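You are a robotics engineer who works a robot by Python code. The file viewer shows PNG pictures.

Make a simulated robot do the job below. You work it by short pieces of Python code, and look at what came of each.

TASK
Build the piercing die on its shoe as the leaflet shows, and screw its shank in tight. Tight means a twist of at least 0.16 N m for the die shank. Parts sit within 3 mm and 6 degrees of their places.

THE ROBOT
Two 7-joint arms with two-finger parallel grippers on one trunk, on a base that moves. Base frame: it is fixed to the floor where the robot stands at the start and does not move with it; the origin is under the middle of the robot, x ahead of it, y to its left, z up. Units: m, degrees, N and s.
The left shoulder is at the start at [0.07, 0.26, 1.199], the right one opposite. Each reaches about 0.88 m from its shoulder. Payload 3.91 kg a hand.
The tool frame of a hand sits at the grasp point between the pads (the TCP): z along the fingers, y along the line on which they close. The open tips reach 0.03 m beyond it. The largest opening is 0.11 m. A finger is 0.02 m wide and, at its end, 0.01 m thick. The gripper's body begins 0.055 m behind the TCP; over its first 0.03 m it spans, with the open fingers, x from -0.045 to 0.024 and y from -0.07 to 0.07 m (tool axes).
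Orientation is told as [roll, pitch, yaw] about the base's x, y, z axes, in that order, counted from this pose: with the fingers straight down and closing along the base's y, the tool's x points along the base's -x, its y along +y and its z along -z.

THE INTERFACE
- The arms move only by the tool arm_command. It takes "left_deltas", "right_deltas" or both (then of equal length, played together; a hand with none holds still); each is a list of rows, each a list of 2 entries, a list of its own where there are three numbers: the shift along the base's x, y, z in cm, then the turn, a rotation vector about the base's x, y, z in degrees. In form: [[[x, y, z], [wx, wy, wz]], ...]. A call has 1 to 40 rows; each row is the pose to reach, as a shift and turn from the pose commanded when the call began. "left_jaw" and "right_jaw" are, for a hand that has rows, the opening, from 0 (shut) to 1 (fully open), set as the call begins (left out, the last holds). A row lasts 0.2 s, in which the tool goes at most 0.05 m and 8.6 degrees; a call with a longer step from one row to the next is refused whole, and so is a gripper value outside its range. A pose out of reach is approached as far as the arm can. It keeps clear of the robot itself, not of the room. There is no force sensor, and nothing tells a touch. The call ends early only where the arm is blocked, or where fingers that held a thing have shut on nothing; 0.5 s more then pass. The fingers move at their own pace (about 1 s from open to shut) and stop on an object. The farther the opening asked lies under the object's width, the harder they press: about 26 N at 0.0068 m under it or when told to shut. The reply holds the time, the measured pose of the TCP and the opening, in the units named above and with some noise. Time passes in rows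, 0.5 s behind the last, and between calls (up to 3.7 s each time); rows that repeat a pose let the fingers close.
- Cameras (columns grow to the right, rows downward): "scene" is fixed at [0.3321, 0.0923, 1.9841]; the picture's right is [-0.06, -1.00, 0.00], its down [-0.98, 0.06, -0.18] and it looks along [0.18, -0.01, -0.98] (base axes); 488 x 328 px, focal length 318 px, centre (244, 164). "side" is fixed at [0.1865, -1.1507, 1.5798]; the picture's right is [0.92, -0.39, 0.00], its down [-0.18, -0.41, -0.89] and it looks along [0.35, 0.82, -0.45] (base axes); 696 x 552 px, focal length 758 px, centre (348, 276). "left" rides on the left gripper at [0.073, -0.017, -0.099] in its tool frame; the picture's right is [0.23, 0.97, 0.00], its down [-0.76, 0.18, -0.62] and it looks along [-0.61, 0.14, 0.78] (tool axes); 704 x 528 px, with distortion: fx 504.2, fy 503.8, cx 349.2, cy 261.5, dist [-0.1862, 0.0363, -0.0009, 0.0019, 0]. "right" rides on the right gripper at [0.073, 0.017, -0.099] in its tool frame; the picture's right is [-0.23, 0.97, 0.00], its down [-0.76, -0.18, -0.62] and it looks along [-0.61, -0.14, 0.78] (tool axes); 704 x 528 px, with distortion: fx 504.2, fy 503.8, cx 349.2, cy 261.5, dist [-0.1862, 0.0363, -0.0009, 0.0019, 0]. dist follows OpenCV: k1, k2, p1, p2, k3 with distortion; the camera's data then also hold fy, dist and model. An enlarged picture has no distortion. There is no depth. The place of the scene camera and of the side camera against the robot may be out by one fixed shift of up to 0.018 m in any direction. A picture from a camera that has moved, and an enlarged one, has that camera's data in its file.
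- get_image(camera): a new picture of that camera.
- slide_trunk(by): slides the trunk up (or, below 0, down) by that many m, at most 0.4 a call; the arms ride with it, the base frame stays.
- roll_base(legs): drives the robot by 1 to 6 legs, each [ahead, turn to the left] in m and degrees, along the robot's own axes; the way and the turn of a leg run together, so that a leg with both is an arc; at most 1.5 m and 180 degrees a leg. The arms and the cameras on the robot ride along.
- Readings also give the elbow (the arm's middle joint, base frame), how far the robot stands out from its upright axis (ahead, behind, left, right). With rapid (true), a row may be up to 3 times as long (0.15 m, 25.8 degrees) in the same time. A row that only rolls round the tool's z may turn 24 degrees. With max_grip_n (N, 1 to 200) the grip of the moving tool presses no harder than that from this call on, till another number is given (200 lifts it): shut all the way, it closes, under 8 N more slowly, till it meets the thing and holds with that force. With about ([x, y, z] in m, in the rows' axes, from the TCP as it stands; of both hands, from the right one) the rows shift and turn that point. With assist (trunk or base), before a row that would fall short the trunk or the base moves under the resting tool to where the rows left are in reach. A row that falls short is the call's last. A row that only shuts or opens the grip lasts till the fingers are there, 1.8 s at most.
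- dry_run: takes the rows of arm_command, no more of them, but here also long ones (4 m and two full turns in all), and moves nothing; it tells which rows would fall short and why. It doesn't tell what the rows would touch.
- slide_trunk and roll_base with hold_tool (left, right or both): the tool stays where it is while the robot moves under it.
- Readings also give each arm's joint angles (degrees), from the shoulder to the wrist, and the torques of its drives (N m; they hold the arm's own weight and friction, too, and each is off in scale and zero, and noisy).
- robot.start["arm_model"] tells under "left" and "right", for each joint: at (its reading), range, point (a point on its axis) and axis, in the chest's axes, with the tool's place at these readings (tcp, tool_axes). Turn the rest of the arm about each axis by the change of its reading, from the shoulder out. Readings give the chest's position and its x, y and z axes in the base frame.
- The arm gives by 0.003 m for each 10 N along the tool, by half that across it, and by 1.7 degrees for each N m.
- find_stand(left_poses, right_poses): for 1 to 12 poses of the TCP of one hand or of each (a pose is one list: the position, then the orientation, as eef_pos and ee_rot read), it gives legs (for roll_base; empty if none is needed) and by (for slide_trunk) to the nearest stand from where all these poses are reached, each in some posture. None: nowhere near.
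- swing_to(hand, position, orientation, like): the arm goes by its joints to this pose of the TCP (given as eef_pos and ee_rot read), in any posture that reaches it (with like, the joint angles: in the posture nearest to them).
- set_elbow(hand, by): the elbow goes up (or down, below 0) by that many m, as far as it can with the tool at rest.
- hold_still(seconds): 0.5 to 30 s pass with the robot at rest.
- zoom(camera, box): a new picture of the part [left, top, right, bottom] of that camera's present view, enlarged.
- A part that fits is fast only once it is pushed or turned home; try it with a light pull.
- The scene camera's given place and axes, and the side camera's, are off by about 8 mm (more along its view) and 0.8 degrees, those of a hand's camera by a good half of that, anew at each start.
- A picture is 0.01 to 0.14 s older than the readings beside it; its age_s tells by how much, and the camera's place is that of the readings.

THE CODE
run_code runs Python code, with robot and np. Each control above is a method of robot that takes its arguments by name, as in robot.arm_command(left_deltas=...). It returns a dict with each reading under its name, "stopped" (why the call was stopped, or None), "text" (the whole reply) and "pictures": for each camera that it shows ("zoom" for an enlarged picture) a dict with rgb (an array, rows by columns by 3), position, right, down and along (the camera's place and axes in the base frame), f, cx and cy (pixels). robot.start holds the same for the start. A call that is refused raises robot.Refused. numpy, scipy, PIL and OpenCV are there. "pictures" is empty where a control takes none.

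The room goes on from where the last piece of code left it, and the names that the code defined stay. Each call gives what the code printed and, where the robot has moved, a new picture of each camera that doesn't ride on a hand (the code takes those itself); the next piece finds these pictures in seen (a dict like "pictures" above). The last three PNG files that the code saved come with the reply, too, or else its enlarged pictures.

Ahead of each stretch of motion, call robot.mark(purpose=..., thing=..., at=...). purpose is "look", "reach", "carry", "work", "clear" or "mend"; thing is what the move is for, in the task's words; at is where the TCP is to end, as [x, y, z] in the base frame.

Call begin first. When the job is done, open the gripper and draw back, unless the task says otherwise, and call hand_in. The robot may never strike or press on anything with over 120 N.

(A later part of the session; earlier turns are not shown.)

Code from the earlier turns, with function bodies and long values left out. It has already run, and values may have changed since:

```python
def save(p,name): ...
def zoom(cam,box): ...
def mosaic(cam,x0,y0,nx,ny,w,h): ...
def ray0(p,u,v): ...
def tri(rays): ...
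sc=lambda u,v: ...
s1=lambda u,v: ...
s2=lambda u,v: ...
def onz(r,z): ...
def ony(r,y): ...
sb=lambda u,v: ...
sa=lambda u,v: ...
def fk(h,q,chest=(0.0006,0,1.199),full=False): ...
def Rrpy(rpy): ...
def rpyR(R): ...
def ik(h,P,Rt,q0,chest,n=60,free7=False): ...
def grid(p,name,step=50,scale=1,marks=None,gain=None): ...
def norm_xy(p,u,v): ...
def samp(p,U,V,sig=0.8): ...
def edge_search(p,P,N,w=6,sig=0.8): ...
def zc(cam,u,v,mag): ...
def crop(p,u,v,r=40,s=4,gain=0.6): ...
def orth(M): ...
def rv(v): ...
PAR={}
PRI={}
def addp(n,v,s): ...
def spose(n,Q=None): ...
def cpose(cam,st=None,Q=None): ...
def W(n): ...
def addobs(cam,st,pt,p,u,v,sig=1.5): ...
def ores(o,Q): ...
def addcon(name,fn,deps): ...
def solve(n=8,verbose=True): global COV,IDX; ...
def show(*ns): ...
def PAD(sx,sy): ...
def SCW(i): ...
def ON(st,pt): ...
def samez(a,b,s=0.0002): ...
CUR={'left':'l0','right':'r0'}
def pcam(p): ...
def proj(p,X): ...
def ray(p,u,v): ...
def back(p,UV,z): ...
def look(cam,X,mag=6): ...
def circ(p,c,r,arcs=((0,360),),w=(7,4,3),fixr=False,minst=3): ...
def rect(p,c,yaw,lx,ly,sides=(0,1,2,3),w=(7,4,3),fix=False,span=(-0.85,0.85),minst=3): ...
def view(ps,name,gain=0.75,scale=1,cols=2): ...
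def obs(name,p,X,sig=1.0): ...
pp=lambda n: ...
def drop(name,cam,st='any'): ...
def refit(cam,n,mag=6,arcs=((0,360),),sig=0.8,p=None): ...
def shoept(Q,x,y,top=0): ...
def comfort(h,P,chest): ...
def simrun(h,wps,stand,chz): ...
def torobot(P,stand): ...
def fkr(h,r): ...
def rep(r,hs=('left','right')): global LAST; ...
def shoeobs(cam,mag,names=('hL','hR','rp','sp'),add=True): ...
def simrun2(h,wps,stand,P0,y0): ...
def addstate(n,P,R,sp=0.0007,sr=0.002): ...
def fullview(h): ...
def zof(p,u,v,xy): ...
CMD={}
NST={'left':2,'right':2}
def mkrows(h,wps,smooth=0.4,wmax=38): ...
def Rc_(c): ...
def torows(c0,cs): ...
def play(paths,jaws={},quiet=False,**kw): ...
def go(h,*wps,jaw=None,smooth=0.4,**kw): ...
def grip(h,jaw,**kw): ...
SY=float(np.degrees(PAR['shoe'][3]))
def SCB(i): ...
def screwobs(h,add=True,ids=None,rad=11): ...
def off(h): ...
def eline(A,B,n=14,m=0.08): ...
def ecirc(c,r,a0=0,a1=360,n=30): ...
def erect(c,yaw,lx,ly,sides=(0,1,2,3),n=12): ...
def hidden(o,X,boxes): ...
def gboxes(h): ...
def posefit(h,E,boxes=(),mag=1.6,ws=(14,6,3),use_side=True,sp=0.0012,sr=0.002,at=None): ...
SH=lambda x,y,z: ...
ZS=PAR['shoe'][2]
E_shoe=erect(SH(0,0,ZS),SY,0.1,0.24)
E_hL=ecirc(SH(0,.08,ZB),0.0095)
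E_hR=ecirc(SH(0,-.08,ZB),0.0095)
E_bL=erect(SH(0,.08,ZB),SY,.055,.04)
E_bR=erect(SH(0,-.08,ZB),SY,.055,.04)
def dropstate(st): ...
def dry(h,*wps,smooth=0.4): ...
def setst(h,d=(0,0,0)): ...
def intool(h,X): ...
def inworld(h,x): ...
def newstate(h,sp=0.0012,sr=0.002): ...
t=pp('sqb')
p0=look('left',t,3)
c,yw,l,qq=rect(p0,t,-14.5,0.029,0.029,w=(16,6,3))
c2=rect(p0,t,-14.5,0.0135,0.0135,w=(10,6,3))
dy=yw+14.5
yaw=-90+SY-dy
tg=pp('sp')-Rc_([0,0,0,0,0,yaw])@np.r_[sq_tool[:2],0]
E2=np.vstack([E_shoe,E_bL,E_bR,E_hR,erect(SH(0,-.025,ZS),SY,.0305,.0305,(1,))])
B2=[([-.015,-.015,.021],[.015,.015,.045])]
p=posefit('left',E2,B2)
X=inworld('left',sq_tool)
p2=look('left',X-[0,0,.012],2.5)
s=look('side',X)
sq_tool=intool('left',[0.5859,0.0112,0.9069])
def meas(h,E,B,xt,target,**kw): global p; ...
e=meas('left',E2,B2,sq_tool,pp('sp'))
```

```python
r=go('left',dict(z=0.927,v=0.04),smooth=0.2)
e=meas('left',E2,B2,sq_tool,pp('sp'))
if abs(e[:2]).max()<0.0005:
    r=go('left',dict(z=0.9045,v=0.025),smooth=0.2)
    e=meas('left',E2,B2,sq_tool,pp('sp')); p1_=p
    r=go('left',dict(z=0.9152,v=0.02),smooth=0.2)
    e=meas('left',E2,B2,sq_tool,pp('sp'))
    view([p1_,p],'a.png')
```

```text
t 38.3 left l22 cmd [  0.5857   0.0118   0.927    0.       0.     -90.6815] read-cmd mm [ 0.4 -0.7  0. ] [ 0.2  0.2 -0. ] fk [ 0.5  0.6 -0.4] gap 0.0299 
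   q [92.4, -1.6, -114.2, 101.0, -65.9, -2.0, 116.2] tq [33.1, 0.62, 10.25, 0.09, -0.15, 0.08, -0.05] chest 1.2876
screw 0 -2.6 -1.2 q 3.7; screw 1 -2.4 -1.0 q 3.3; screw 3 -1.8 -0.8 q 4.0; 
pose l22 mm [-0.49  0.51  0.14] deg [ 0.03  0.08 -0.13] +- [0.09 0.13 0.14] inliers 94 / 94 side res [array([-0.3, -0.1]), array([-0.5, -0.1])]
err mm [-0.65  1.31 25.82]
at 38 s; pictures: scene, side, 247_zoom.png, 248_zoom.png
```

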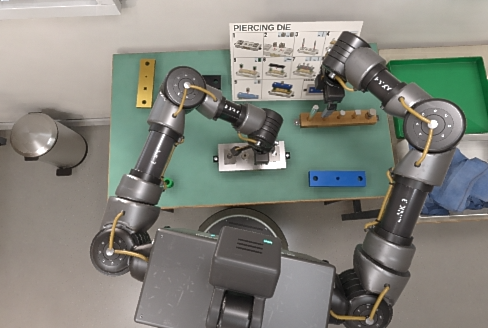

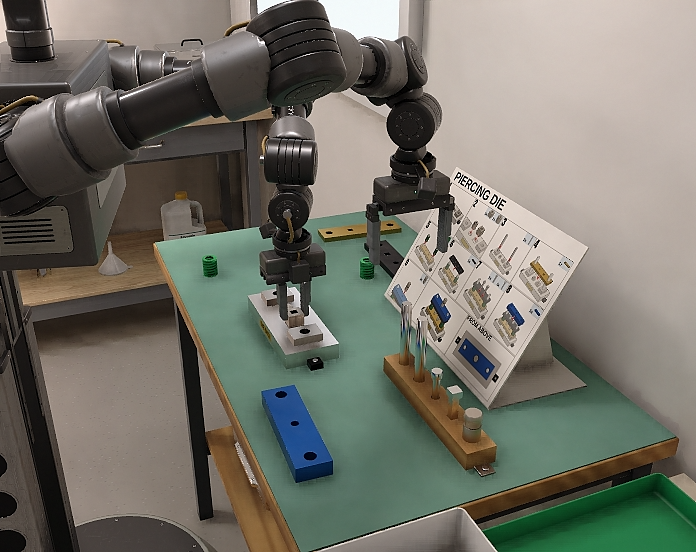

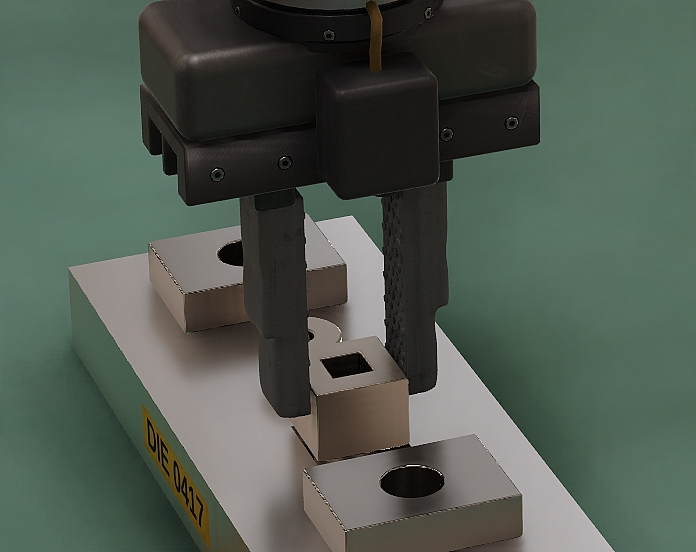

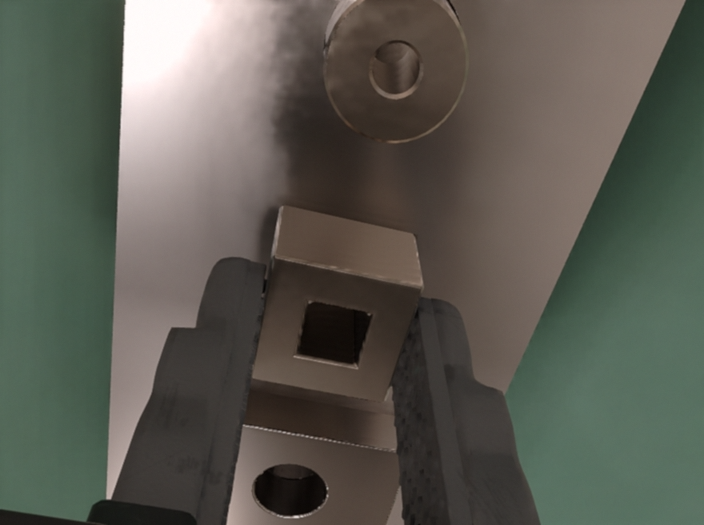

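```python
r=go('left',dict(d=[0.0002,-0.0004,-0.0012],v=0.02),smooth=0.05)
e=meas('left',E2,B2,sq_tool,pp('sp'))
if abs(e[:2]).max()>=0.0005:
    r=go('left',dict(d=[-e[0]*.8,-e[1]*.8,-0.0003],v=0.02),smooth=0.05); e=meas('left',E2,B2,sq_tool,pp('sp'))
if abs(e[:2]).max()<0.0005:
    r=go('left',dict(z=0.9045,v=0.025),smooth=0.2)
    e=meas('left',E2,B2,sq_tool,pp('sp')); p1_=p
    r=go('left',dict(z=0.9152,v=0.02),smooth=0.2)
    e=meas('left',E2,B2,sq_tool,pp('sp'))
    view([p1_,p],'a.png')
```

```text
t 38.9 left l23 cmd [  0.5859   0.0114   0.9258   0.       0.     -90.6815] read-cmd mm [ 0.1  1.  -0.1] [ 0.2  0.2 -0. ] fk [0.7 0.4 0.2] gap 0.0299 
   q [92.3, -1.6, -114.2, 100.8, -65.8, -2.0, 116.0] tq [31.21, -0.19, 9.78, -0.29, 0.05, 0.03, -0.03] chest 1.2876
screw 0 -0.6 -1.4 q 3.9; screw 1 -0.6 -1.2 q 3.4; screw 3 -0.2 -1.0 q 3.5; 
pose l23 mm [-0.06  0.56  0.24] deg [ 0.04  0.09 -0.12] +- [0.09 0.14 0.14] inliers 88 / 95 side res [array([-0.5,  0.2]), array([-0.4,  0.2])]
err mm [-0.02  0.97 24.72]
t 39.4 left l24 cmd [  0.5859   0.0107   0.9255   0.       0.     -90.6815] read-cmd mm [-0.2  0.3  0.4] [ 0.2  0.2 -0. ] fk [ 0.7  0.4 -0.6] gap 0.0299 
   q [92.2, -1.8, -114.3, 100.5, -65.8, -2.0, 115.8] tq [31.14, 0.24, 9.96, 0.21, 0.02, 0.02, 0.04] chest 1.2876
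screw 0 0.2 -0.4 q 4.0; screw 1 0.0 -0.2 q 3.2; screw 3 0.6 0.0 q 3.6; 
pose l24 mm [ 0.08  0.56 -0.09] deg [ 0.03  0.1  -0.11] +- [0.09 0.16 0.14] inliers 81 / 95 side res [array([-0.8, -0.4]), array([-0.5, -0.4])]
err mm [ 0.13  0.19 24.09]
t 40.6 left l25 cmd [  0.5859   0.0107   0.9045   0.       0.     -90.6815] read-cmd mm [ 0.4 -0.7  8.3] [ 0.1 -0.2 -0.1] fk [0.2 1.  8.5] gap 0.0299 
   q [90.6, -2.1, -115.1, 98.8, -65.2, -3.2, 114.6] tq [18.66, -2.27, 4.63, -0.11, 0.78, 0.12, 0.06] chest 1.2882
screw 0 -0.6 -0.4 q 3.9; screw 1 -0.8 -0.4 q 3.7; screw 3 -0.2 -0.6 q 3.5; 
pose l25 mm [0.03 0.09 8.57] deg [ 0.   -0.01 -0.14] +- [0.08 0.12 0.13] inliers 77 / 77 side res [array([-0.1, -0.3]), array([ 0.2, -0.2])]
err mm [ 0.12 -0.29 11.75]
t 41.9 left l26 cmd [  0.5859   0.0107   0.9152   0.       0.     -90.6815] read-cmd mm [-0.5 -1.2 -1.2] [ 0.2  0.1 -0. ] fk [-1.5 -0.  -0.4] gap 0.0299 
   q [90.3, -2.3, -115.6, 98.7, -64.8, -3.3, 114.6] tq [32.62, 0.33, 10.3, -0.36, 0.18, 0.07, -0.04] chest 1.2948
screw 0 1.8 0.6 q 3.6; screw 1 1.6 0.6 q 3.7; screw 3 1.8 1.0 q 3.6; 
pose l26 mm [-0.04 -0.02 -0.66] deg [ 0.06  0.08 -0.11] +- [0.08 0.12 0.13] inliers 79 / 79 side res [array([-0.8, -0.3]), array([-0.6, -0.2])]
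err mm [ 0.02 -0.38 13.22]
at 42 s; pictures: scene, side, a.png
```

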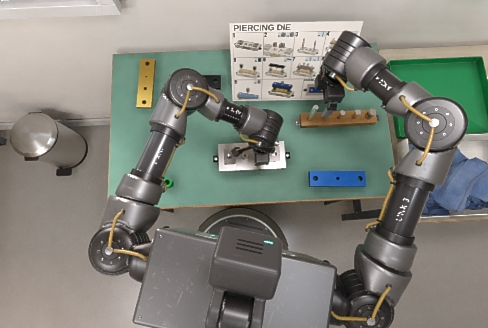

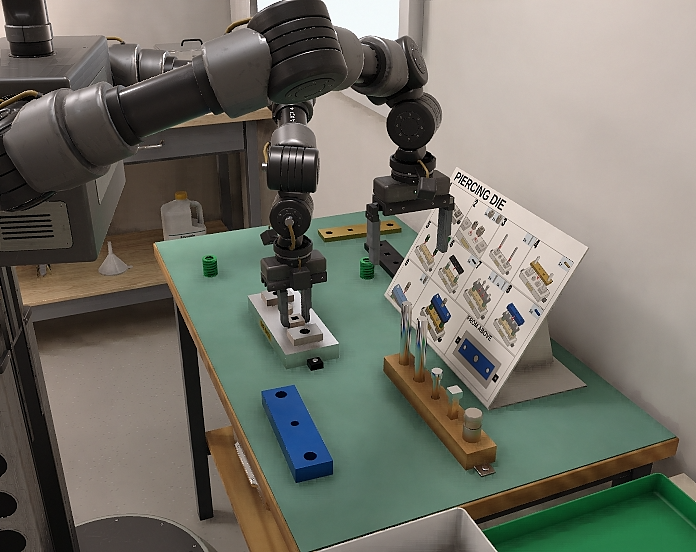

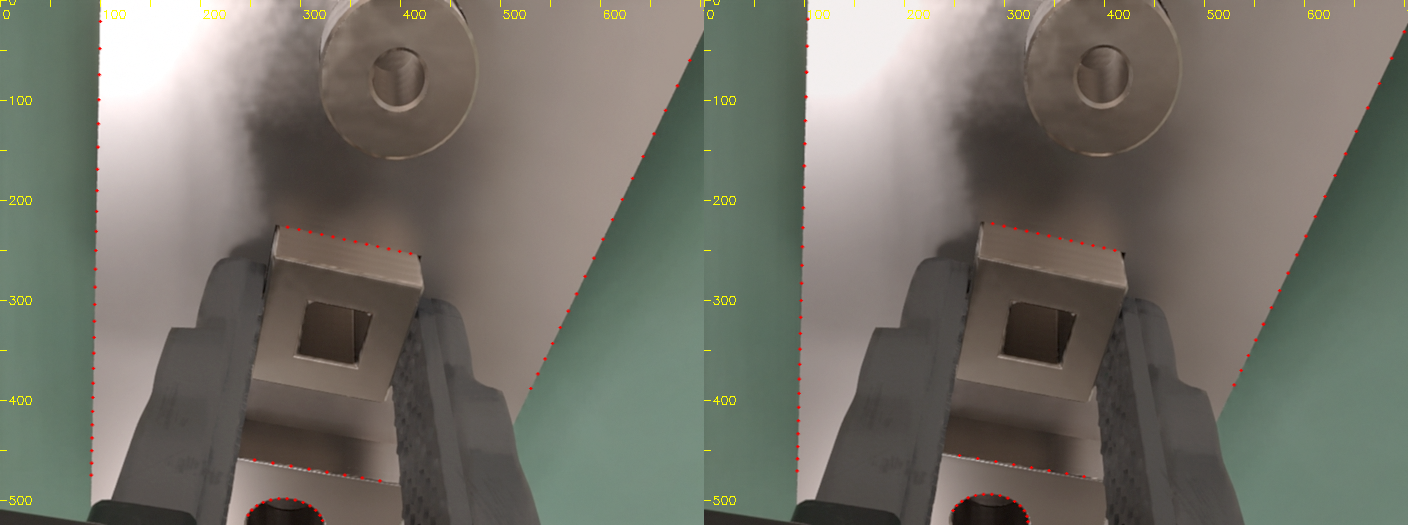

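```python
r=go('left',dict(z=0.9122,v=0.03),smooth=0.1)
robot.mark(purpose='clear',thing='square die button',at=[0.5859,0.0107,0.95])
r=grip('left',0.05)
# plates, measured while in clear view
yc=(pp('y_near')+pp('y_far'))/2; dv=pp('y_far')-pp('y_near'); YY=float(np.degrees(np.arctan2(dv[1],dv[0]))); print('yellow',yc,YY)
t=pp('p1')
wl=(dict(z=0.955,v=0.12),dict(p=[0.70,0.22,0.975],yaw=-130),dict(p=[yc[0],yc[1],0.945],yaw=-180+YY),dict(z=0.92,v=0.06))
wr=(dict(t=0.8),dict(p=[t[0],t[1],1.06],yaw=90+SY,tilt=[0,0],v=0.06),dict(z=1.035,v=0.04))
if dry('left',*wl) and dry('right',*wr):
    robot.mark(purpose='reach',thing='first guide pillar',at=[t[0],t[1],0.984])
    r=play({'left':mkrows('left',wl),'right':mkrows('right',wr)},{'left':0.075,'right':0.036})
    screwobs('right'); p=posefit('right',np.vstack([E_shoe,E_bR,E_hR,ecirc(pp('p1'),0.0075)]),mag=1.0)
    s=look('side',pp('shoeC'))
    view([p,fullview('left'),s,look('scene',pp('shoeC'))],'a.png')
```

```text
t 42.3 left l27 cmd [  0.5859   0.0107   0.9122   0.       0.     -90.6815] read-cmd mm [-0.1 -0.8  1.4] [ 0.3 -0.1 -0.1] fk [-1.5  0.   1.1] gap 0.0299 
   q [90.1, -2.3, -115.7, 98.7, -64.7, -3.7, 114.8] tq [28.51, -0.21, 8.17, 0.13, 0.4, 0.34, -0.12] chest 1.295
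t 42.9 left l28 cmd [  0.5859   0.0107   0.9122   0.       0.     -90.6815] read-cmd mm [-0.2 -0.3 -1.1] [ 0.2 -0.2 -0.1] fk [-1.6 -0.7 -0.1] gap 0.0501 
   q [90.0, -2.4, -115.8, 98.6, -64.6, -3.9, 114.7] tq [31.03, -0.06, 9.26, -1.0, -0.02, 0.11, 0.01] chest 1.2949
yellow [0.9031 0.4259 0.8615] -4.360473505432955
every row is in reach
every row is in reach
t 47.4 left l29 cmd [   0.9031    0.4259    0.92      0.        0.     -184.3605] read-cmd mm [-1.4  0.7 -0.7] [-0.1  0.2 -0. ] fk [-1.5  0.8  0.5] gap 0.0749 
   q [88.2, 33.0, -126.5, 42.1, -61.7, 25.9, -63.0] tq [36.06, 1.08, 5.66, -1.82, -0.05, -0.05, 0.0] chest 1.295
t 47.4 right r3 cmd [ 0.7141 -0.1835  1.035   0.      0.     89.3455] read-cmd mm [ 0.7 -2.7 -0.2] [0.2 0.2 0.2] fk [-0.7 -1.7  1.2] gap 0.036 
   q [105.3, 10.6, -121.8, 76.6, -64.9, 21.4, 51.9] tq [20.69, -1.18, 7.29, -3.54, -0.15, 0.2, -0.01] chest 1.295
screw 0 1.6 -1.8 q 4.3; screw 1 1.8 -2.0 q 4.3; screw 2 2.0 -2.8 q 4.2; screw 3 1.8 -2.8 q 3.9; 
pose r3 mm [ 0.4  -1.69  0.75] deg [0.16 0.17 0.07] +- [0.16 0.3  0.25] inliers 151 / 154 side res [array([-0.2, -0.4]), array([-0.4, -0.4])]
at 47 s; pictures: scene, side, a.png
```

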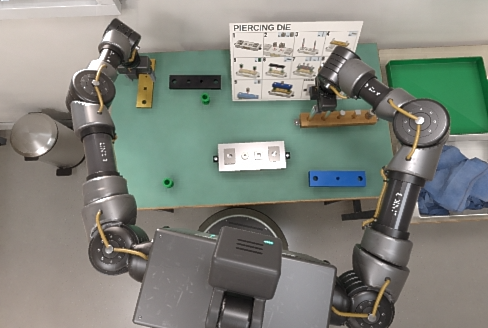

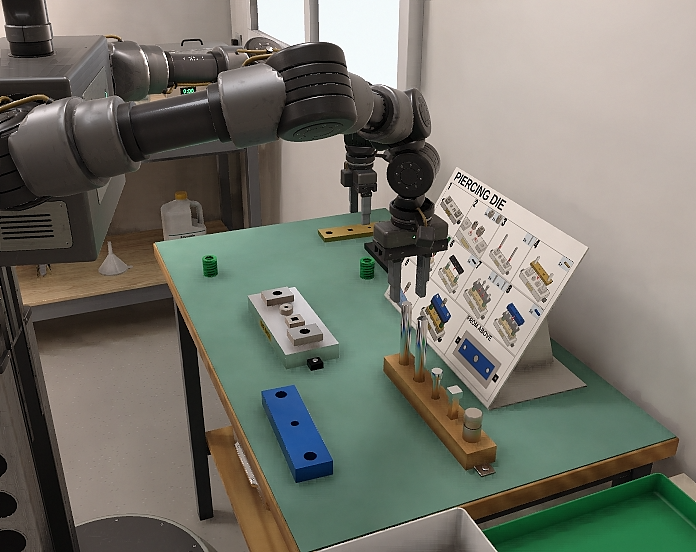

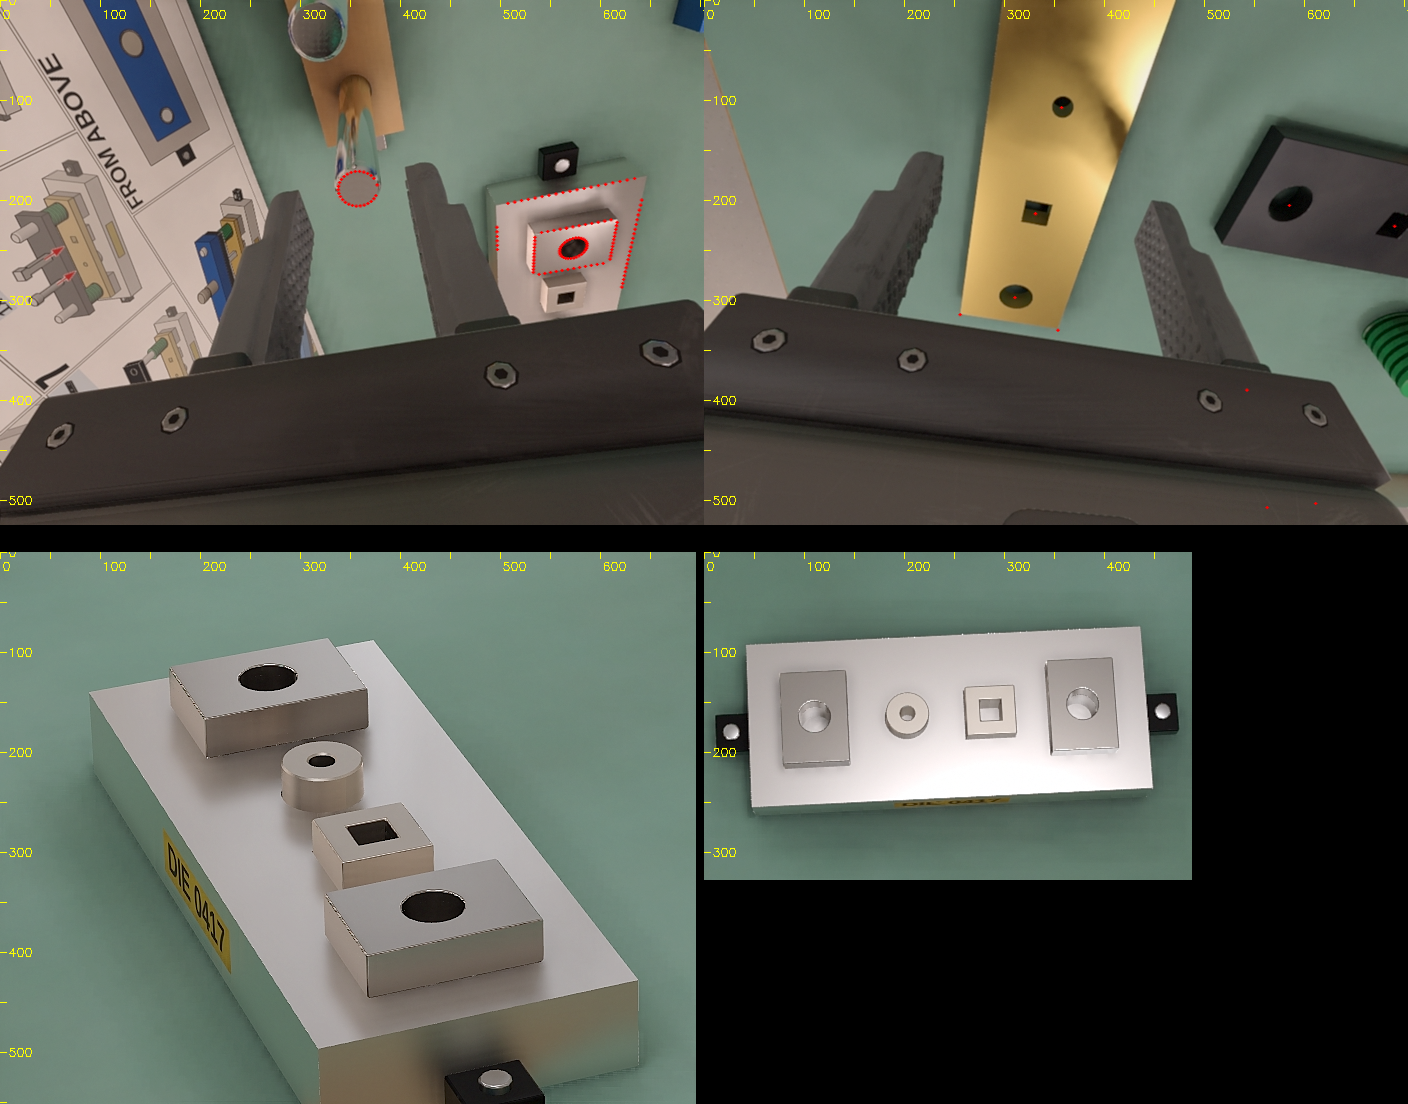

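```python
r=go('right',dict(d=[-0.0003,0.0013,-0.015],tilt=[-0.12,-0.15],v=0.07),dict(z=0.984,v=0.07)); r=grip('right',0)
screwobs('right'); p=posefit('right',np.vstack([E_shoe,E_bR,E_hR]),mag=1.0)
p0=look('right',pp('p1'),2); c,r_,qq=circ(p0,pp('p1'),0.0075,w=(14,6,3)); print(intool('right',c),r_,qq); s0=look('side',pp('p1')-[0,0,0.05],5); print(circ(s0,pp('p1'),0.0075),c)
top_tool=intool('right',c); bot_tool=intool('right',np.r_[pp('p1')[:2],0.854]); print('bot',bot_tool)
t=pp('hL'); robot.mark(purpose='carry',thing='first guide pillar',at=[t[0],t[1],0.99])
r=go('right',dict(z=1.025,v=0.07),dict(d=[-0.02,0.04,0.025],v=0.15),dict(p=[t[0]+0.02,t[1]-0.035,1.05]),dict(p=[t[0],t[1],1.046],v=0.08),dict(z=1.037,v=0.03))
screwobs('right'); BP=[([-.0095,-.0095,-.011],[.0095,.0095,.131])]; E3=np.vstack([E_shoe,E_bL,E_hL,E_bR])
p=posefit('right',E3,BP)
s=look('side',t+[0,0,0.07]); s['mk']=list(proj(s,ecirc(inworld('right',bot_tool),0.00875,n=16)[:,:3]))+list(proj(s,ecirc(inworld('right',top_tool),0.0075,n=16)[:,:3]))
view([p0,s0,p,s],'a.png')
```

```text
t 49.1 right r4 cmd [ 0.7138 -0.1822  0.984  -0.12   -0.15   89.3455] read-cmd mm [-0.4 -0.8 -0.9] [-0.1  0.1  0.1] fk [-0.9 -1.8  0.1] gap 0.036 
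   q [99.8, 10.0, -122.7, 75.0, -62.1, 16.7, 51.9] tq [20.48, -1.37, 6.57, -3.77, -0.09, 0.18, -0.07] chest 1.295
t 49.9 right r5 cmd [ 0.7138 -0.1822  0.984  -0.12   -0.15   89.3455] read-cmd mm [-0.2 -0.5 -0.9] [-0.1  0.1  0.2] fk [-0.8 -1.5  0.3] gap 0.0174 
   q [99.8, 9.9, -122.7, 74.9, -62.2, 16.8, 51.8] tq [20.45, -1.59, 7.14, -3.36, -0.15, 0.11, 0.01] chest 1.295
screw 0 3.2 1.6 q 4.5; screw 1 3.6 2.0 q 1.1; screw 2 3.4 2.0 q 4.0; screw 3 3.2 2.0 q 3.5; 
pose r5 mm [ 0.33 -1.4  -0.43] deg [-0.09 -0.05  0.08] +- [0.25 0.54 0.35] inliers 55 / 55 side res [array([-0.1,  0.1]), array([-0.1,  0.2])]
[ 0.0001 -0.0001 -0.0105] 0.007499864700451864 0.8351190476190476
(array([ 0.7144, -0.1836,  0.994 ]), np.float64(0.0074183278331806796), 0.6153846153846153) [ 0.7141 -0.1837  0.994 ]
bot [-0.0006  0.0005  0.1296]
t 53.7 right r6 cmd [ 0.5871  0.1174  1.037  -0.12   -0.15   89.3455] read-cmd mm [ 0.2 -2.5 -0.5] [-0.1  0.1  0.1] fk [-0.2 -0.9 -0.7] gap 0.0174 
   q [104.3, -17.8, -105.6, 91.4, -69.8, 12.9, 94.9] tq [16.11, 1.14, 8.62, -3.05, -0.12, 0.12, -0.06] chest 1.2948
screw 0 -2.4 -1.4 q 3.8; screw 1 -2.4 -1.0 q 3.8; screw 2 -2.4 -1.0 q 3.7; screw 3 -2.2 -0.8 q 3.6; 
pose r6 mm [-0.54 -1.57  0.04] deg [-0.08 -0.07  0.02] +- [0.16 0.33 0.25] inliers 85 / 89 side res [array([0.3, 0.4]), array([0.3, 0. ])]
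at 54 s; pictures: scene, side, a.png
```

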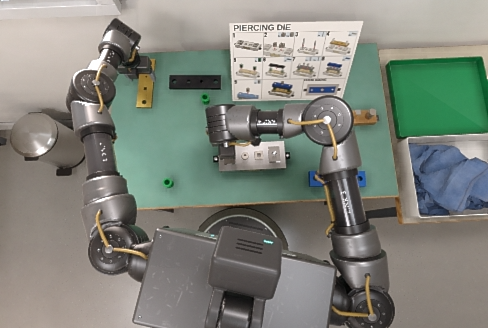

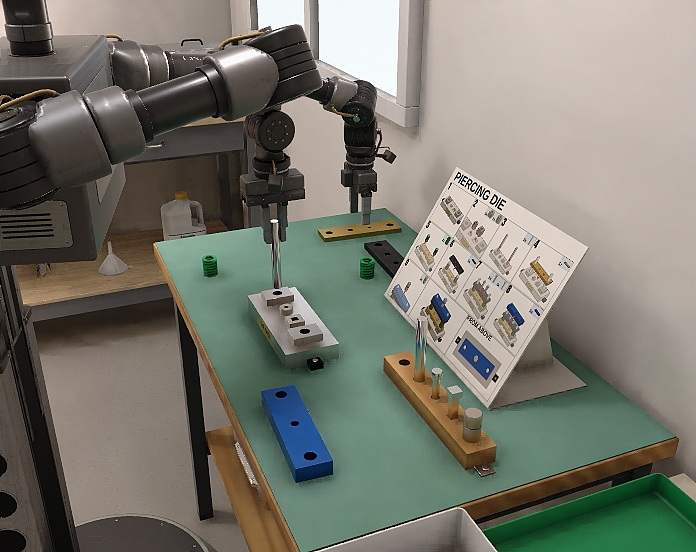

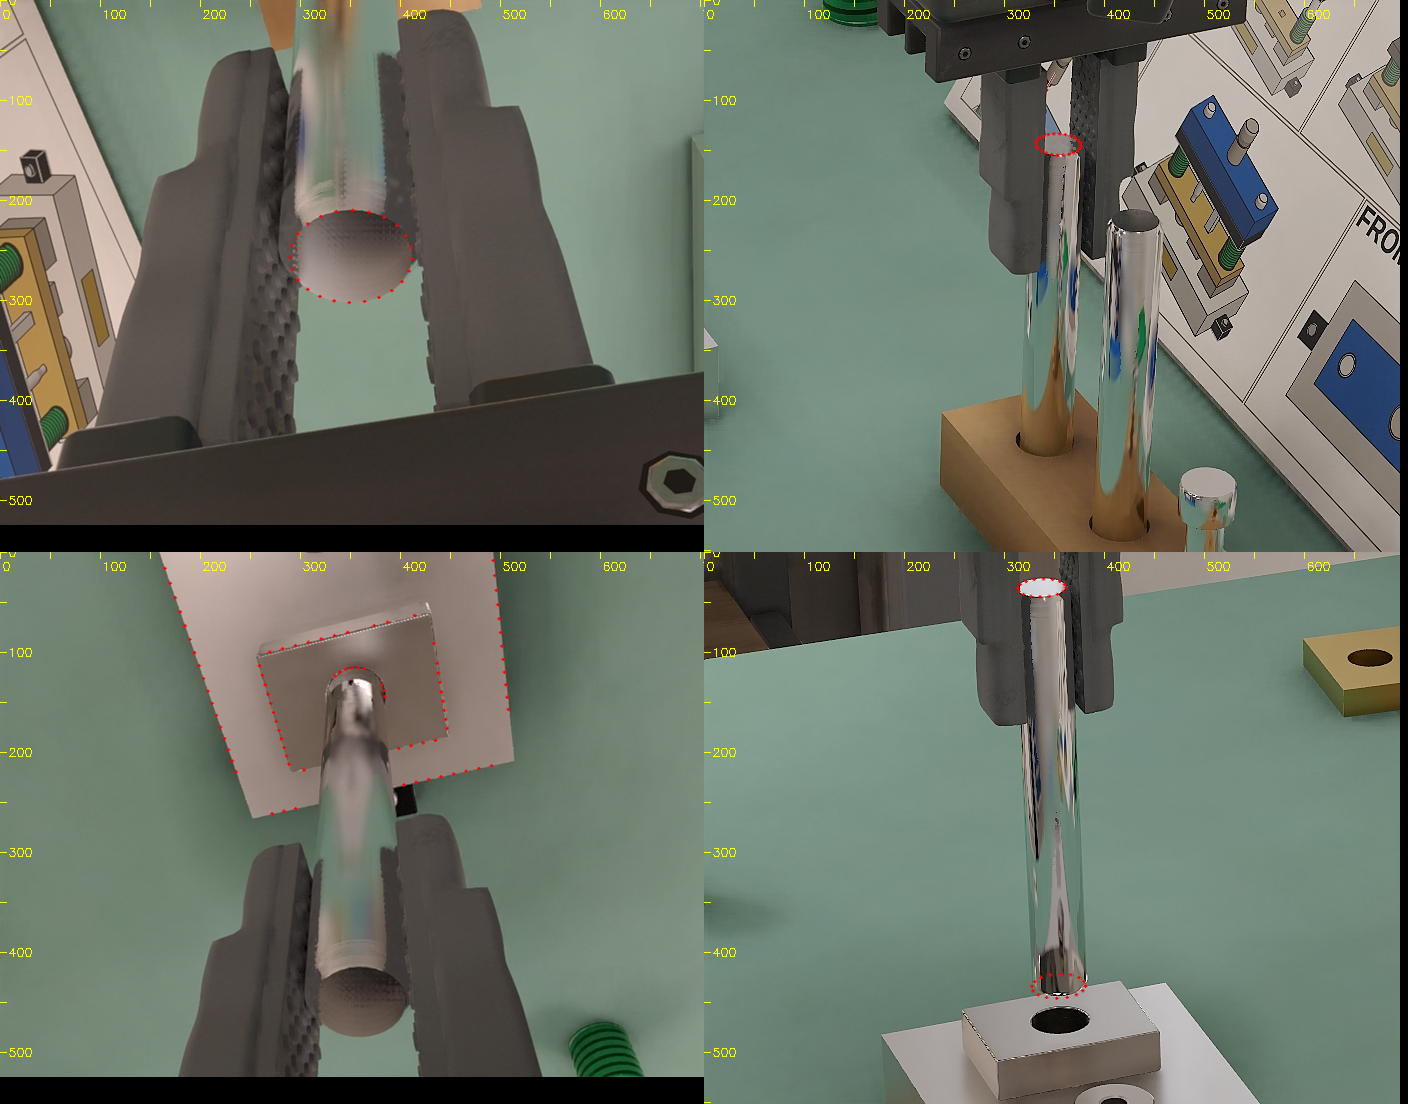

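```python
X=inworld('right',bot_tool); print(X,pp('hL'))
a=look('right',X,5); b=look('side',X,6)
Xb=X+[0,0,0.0015]
print(circ(a,Xb,0.00875,((205,335),),fixr=True,w=(10,5,3)),circ(a,pp('hL'),0.0095,((190,350),),fixr=True))
print(circ(b,Xb,0.00875,((190,320),),fixr=True,w=(4,3)),circ(b,pp('hL'),0.0095))
c=look('scene',X,6)
view([a,b,c],'a.png',scale=1.3)
```

```text
[0.5866 0.1159 0.9075] [0.5871 0.1174 0.8939]
(array([0.5869, 0.1156, 0.909 ]), np.float64(0.00875), 0.8505917159763313) (array([0.5868, 0.1174, 0.8939]), np.float64(0.0095), 0.84765625)
(array([0.5868, 0.1146, 0.909 ]), np.float64(0.00875), 0.4807692307692308) (array([0.5871, 0.1174, 0.8939]), np.float64(0.00931833542809763), 0.9178082191780822)
at 54 s; pictures: a.png
```

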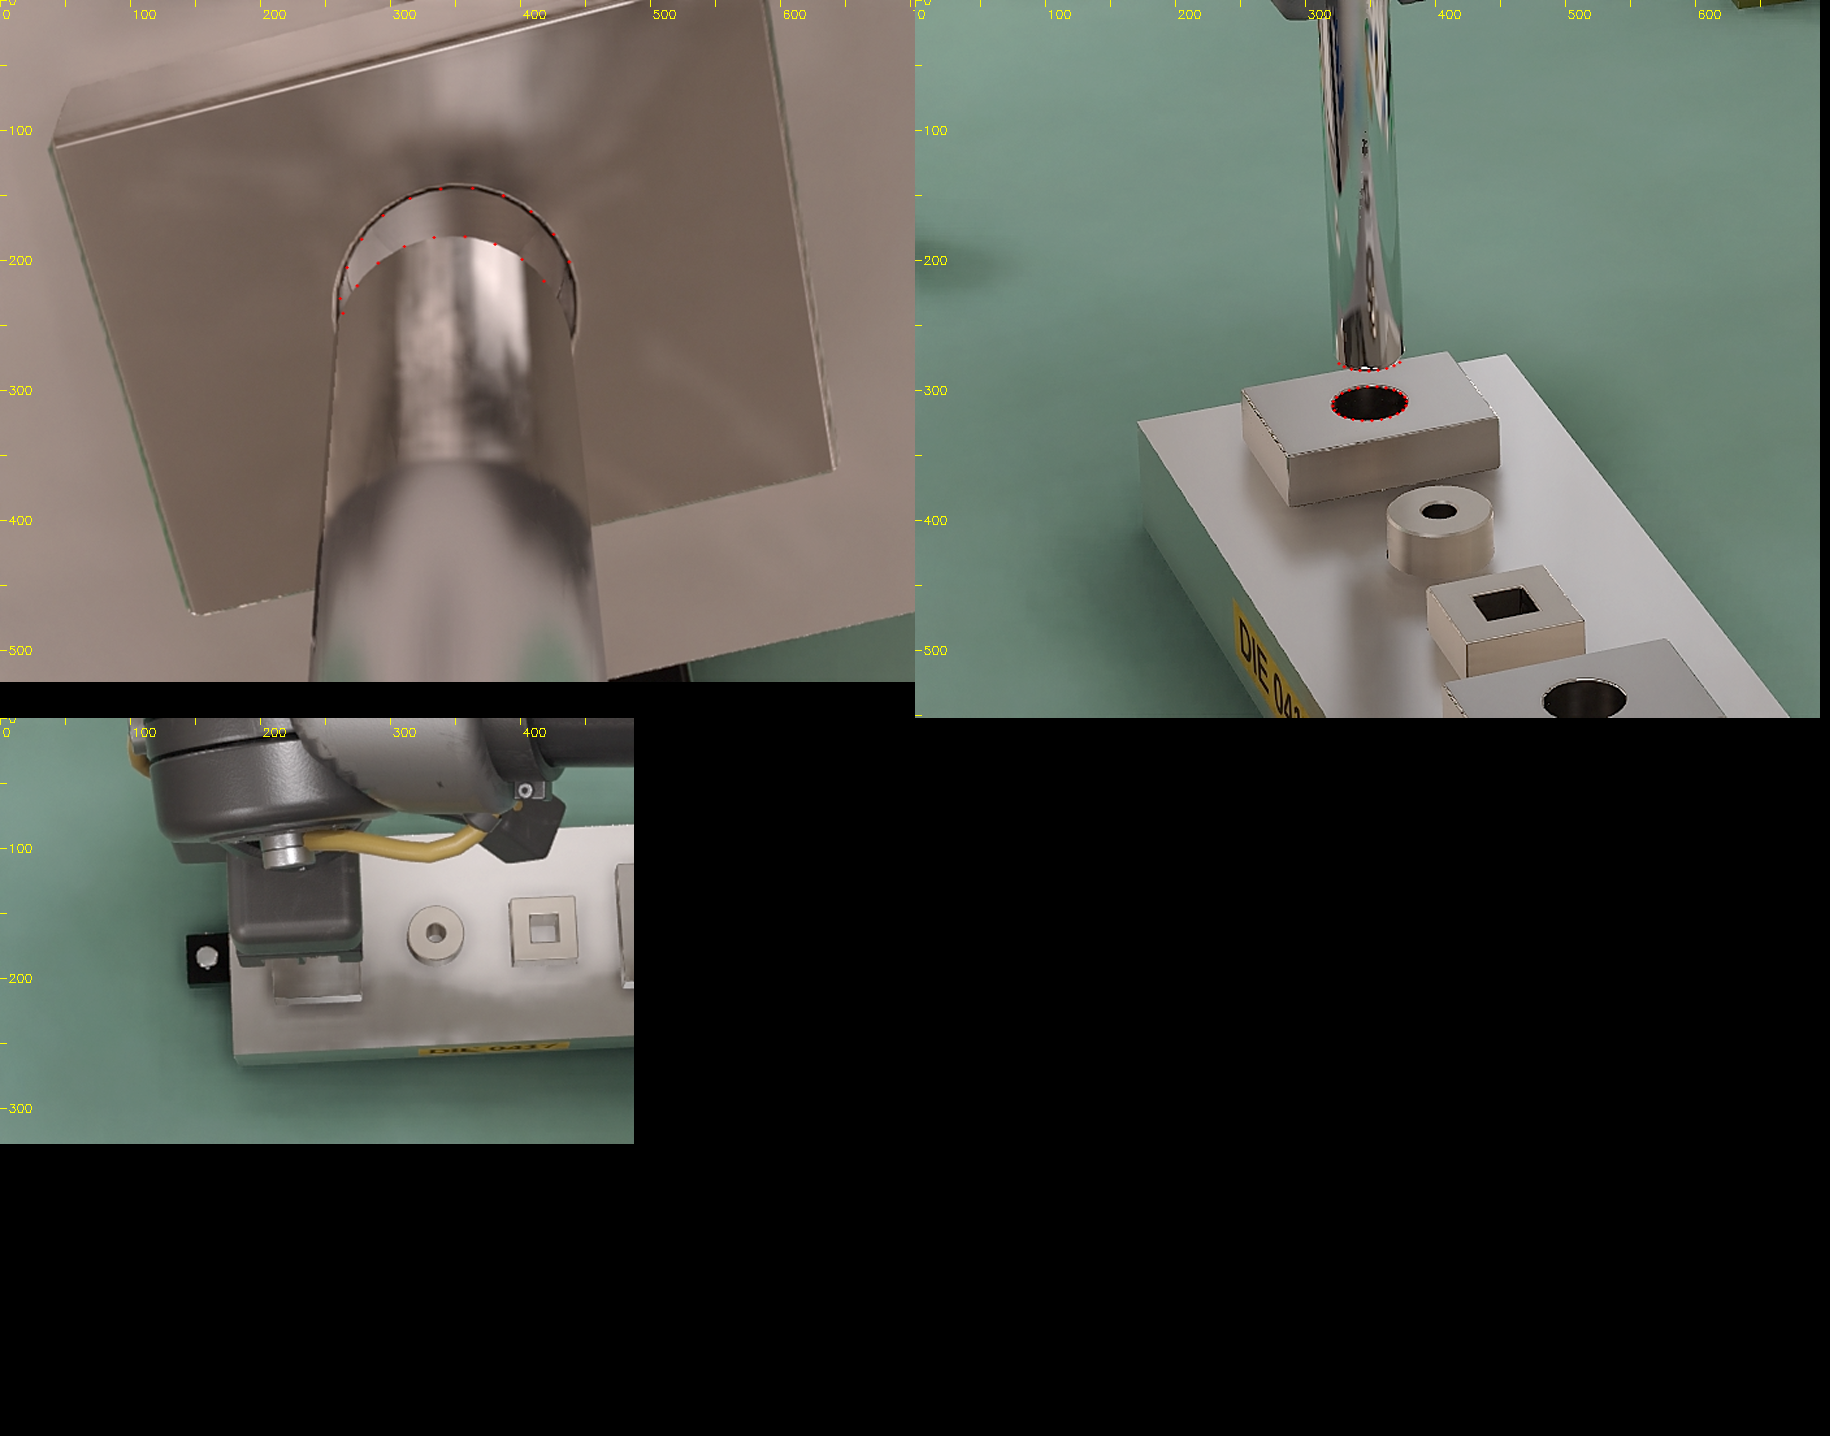

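```python
bot_tool=intool('right',[0.5870,0.1157,0.9075])
r=go('right',dict(d=[0.0001,0.0017,-0.011],v=0.03),smooth=0.2)
e=meas('right',E3,BP,bot_tool,pp('hL'))
if abs(e[:2]).max()>=0.0007:
    r=go('right',dict(d=[-e[0],-e[1],-0.001],v=0.02),smooth=0.05); e=meas('right',E3,BP,bot_tool,pp('hL'))
if abs(e[:2]).max()<0.0007:
    r=go('right',dict(d=[-e[0],-e[1],-0.002],v=0.02),dict(z=1.015,v=0.025),dict(z=0.990,v=0.04),dict(z=0.984,v=0.02),smooth=0.2)
    e=meas('right',E3,BP,bot_tool,pp('hL'))
view([p,look('side',pp('hL')+[0,0,0.05])],'a.png')
```

```text
t 55.3 right r7 cmd [ 0.5872  0.1191  1.026  -0.12   -0.15   89.3455] read-cmd mm [-1.4 -1.4  1.2] [-0.1  0.1  0.2] fk [-0.3 -1.3  0.5] gap 0.0174 
   q [103.2, -18.2, -106.4, 90.9, -69.4, 12.0, 94.8] tq [16.07, 1.89, 9.09, -1.93, -0.26, 0.12, -0.03] chest 1.2948
screw 0 -1.0 -2.8 q 3.7; screw 1 -0.8 -2.6 q 3.9; screw 2 -1.2 -2.4 q 4.0; screw 3 -1.0 -2.2 q 3.6; 
pose r7 mm [-0.72 -1.42  1.34] deg [-0.12 -0.08  0.03] +- [0.15 0.31 0.25] inliers 80 / 84 side res [array([0.4, 0.5]), array([0.1, 0.4])]
err mm [-0.14  0.09  3.95]
t 57.3 right r8 cmd [ 0.5873  0.119   0.984  -0.12   -0.15   89.3455] read-cmd mm [-0.2 -1.3 -0.5] [-0.1 -0.   0.1] fk [-0.3 -1.1 -0.4] gap 0.0174 
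   q [98.3, -19.3, -110.1, 88.7, -67.6, 8.0, 93.6] tq [15.65, -0.51, 9.02, -1.22, -0.01, 0.43, 0.08] chest 1.2948
screw 0 -2.4 -2.4 q 3.7; screw 1 -2.0 -2.4 q 3.7; screw 2 -2.2 -1.8 q 3.5; screw 3 -2.2 -1.6 q 3.5; 
pose r8 mm [-0.88 -1.21  0.78] deg [-0.07 -0.08  0.06] +- [0.14 0.28 0.25] inliers 57 / 66 side res [array([0.5, 0.4]), array([-0. ,  0.6])]
err mm [ -0.16   0.33 -38.61]
at 57 s; pictures: scene, side, a.png
```

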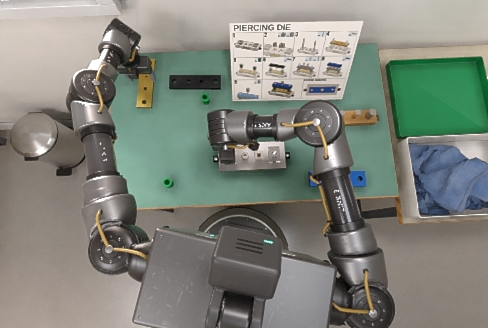

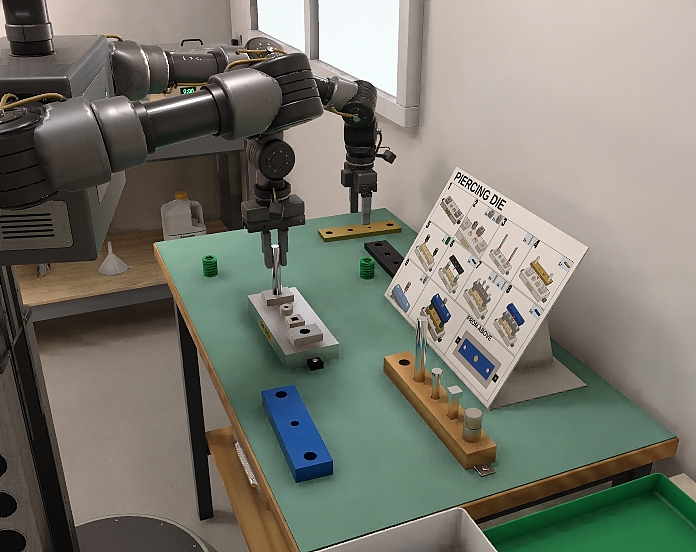

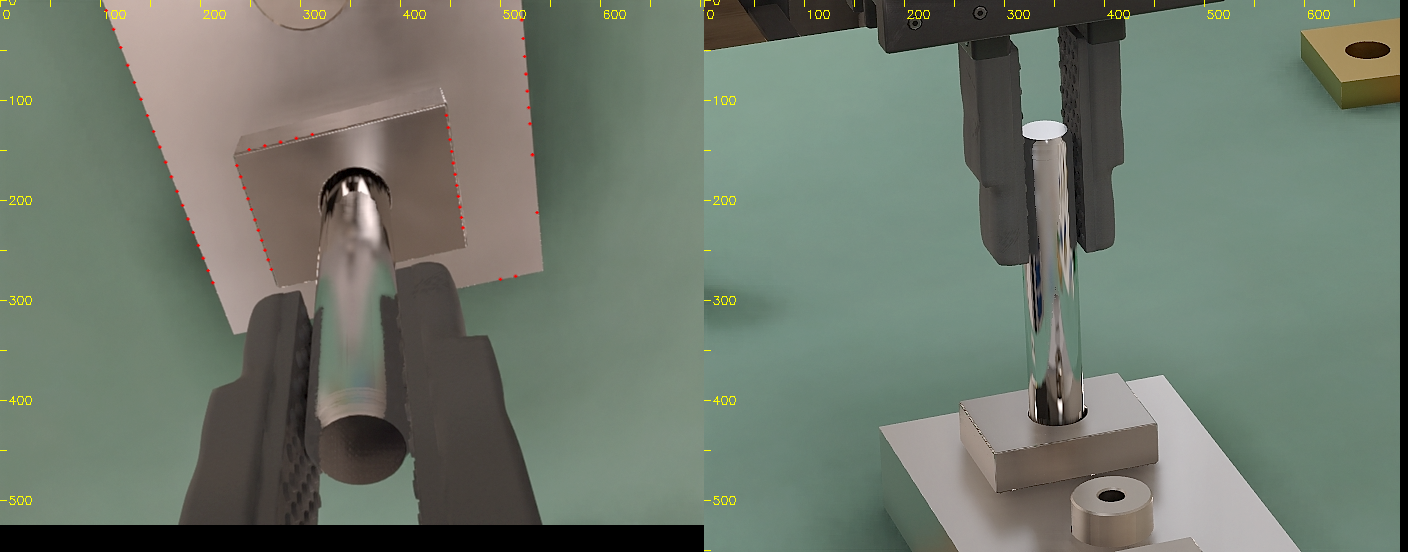

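```python
robot.mark(purpose='work',thing='first guide pillar',at=list(CMD['right'][:3]))
r=go('right',dict(z=0.9775,v=0.02),smooth=0.2)
e=meas('right',E3,BP,bot_tool,pp('hL'))
def topnow():
    X=inworld('right',top_tool); a=look('right',X,2); c,r_,qq=circ(a,X,0.0075,w=(10,6,3)); print('top in tool',intool('right',c),top_tool,round(qq,2)); return a
view([p,topnow()],'a.png')
```

```text
t 57.9 right r9 cmd [ 0.5873  0.119   0.9775 -0.12   -0.15   89.3455] read-cmd mm [-0.4 -1.2  6. ] [-0.2 -0.2  0.1] fk [-0.9 -0.8  7.3] gap 0.0174 
   q [98.2, -19.4, -110.1, 88.4, -67.6, 8.0, 93.4] tq [10.74, -1.0, 5.19, -0.48, 0.18, 0.22, 0.11] chest 1.296
screw 0 -2.8 -1.4 q 3.8; screw 1 -2.8 -1.0 q 3.7; screw 2 -3.0 -0.4 q 3.7; screw 3 -3.0 0.0 q 3.5; 
pose r9 mm [-1.09 -1.16  7.22] deg [-0.09 -0.18  0.05] +- [0.13 0.25 0.24] inliers 57 / 71 side res [array([0.5, 0.4]), array([0.5, 0.2])]
err mm [ -0.14   0.33 -38.66]
top in tool [ 0.0001 -0.     -0.0105] [ 0.0001 -0.0001 -0.0105] 0.82
at 58 s; pictures: scene, side, a.png
```

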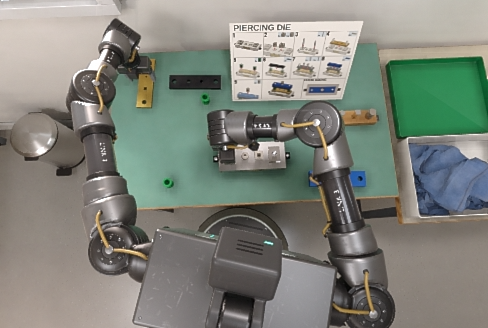

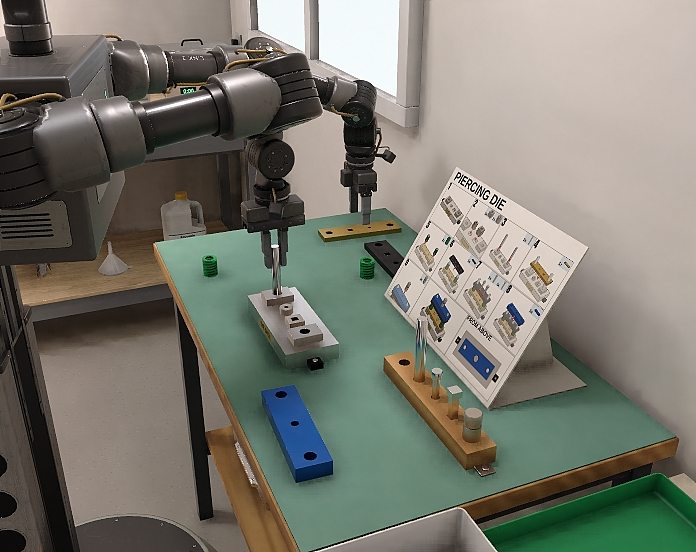

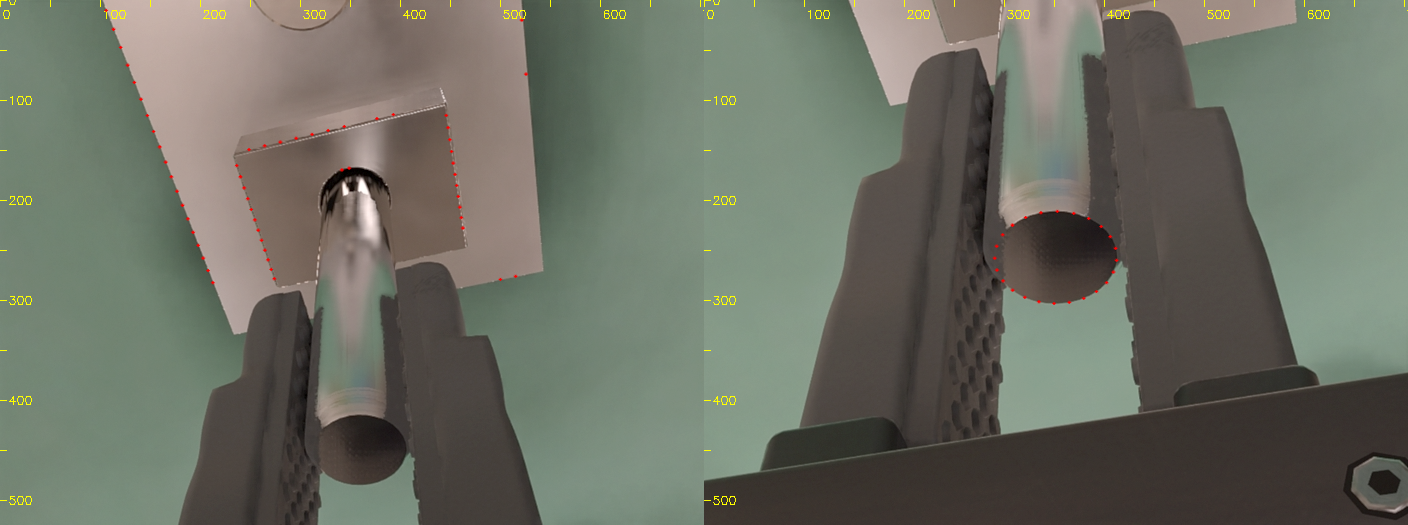

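```python
r=go('right',dict(z=0.9878,v=0.025),smooth=0.2)
e=meas('right',E3,BP,bot_tool,pp('hL')); a=topnow(); view([p],'a.png')
```

```text
t 59.1 right r10 cmd [ 0.5873  0.119   0.9878 -0.12   -0.15   89.3455] read-cmd mm [-0.3 -0.7  1.1] [-0.2 -0.1  0.1] fk [-1.1 -1.5  2.1] gap 0.0174 
   q [98.7, -19.2, -109.6, 88.8, -68.0, 8.4, 93.5] tq [15.91, 0.65, 9.45, -2.51, -0.04, 0.21, -0.03] chest 1.2966
screw 0 -2.2 -1.8 q 3.7; screw 1 -2.0 -1.4 q 3.7; screw 2 -2.0 -1.0 q 3.6; screw 3 -2.0 -0.8 q 3.7; 
pose r10 mm [-0.9  -1.09  1.27] deg [-0.09 -0.12  0.06] +- [0.14 0.25 0.24] inliers 67 / 72 side res [array([0.6, 0.5]), array([0.3, 0.2])]
err mm [ -0.08   0.42 -34.32]
top in tool [ 0.0001 -0.     -0.0105] [ 0.0001 -0.0001 -0.0105] 0.82
at 59 s; pictures: scene, side, a.png
```

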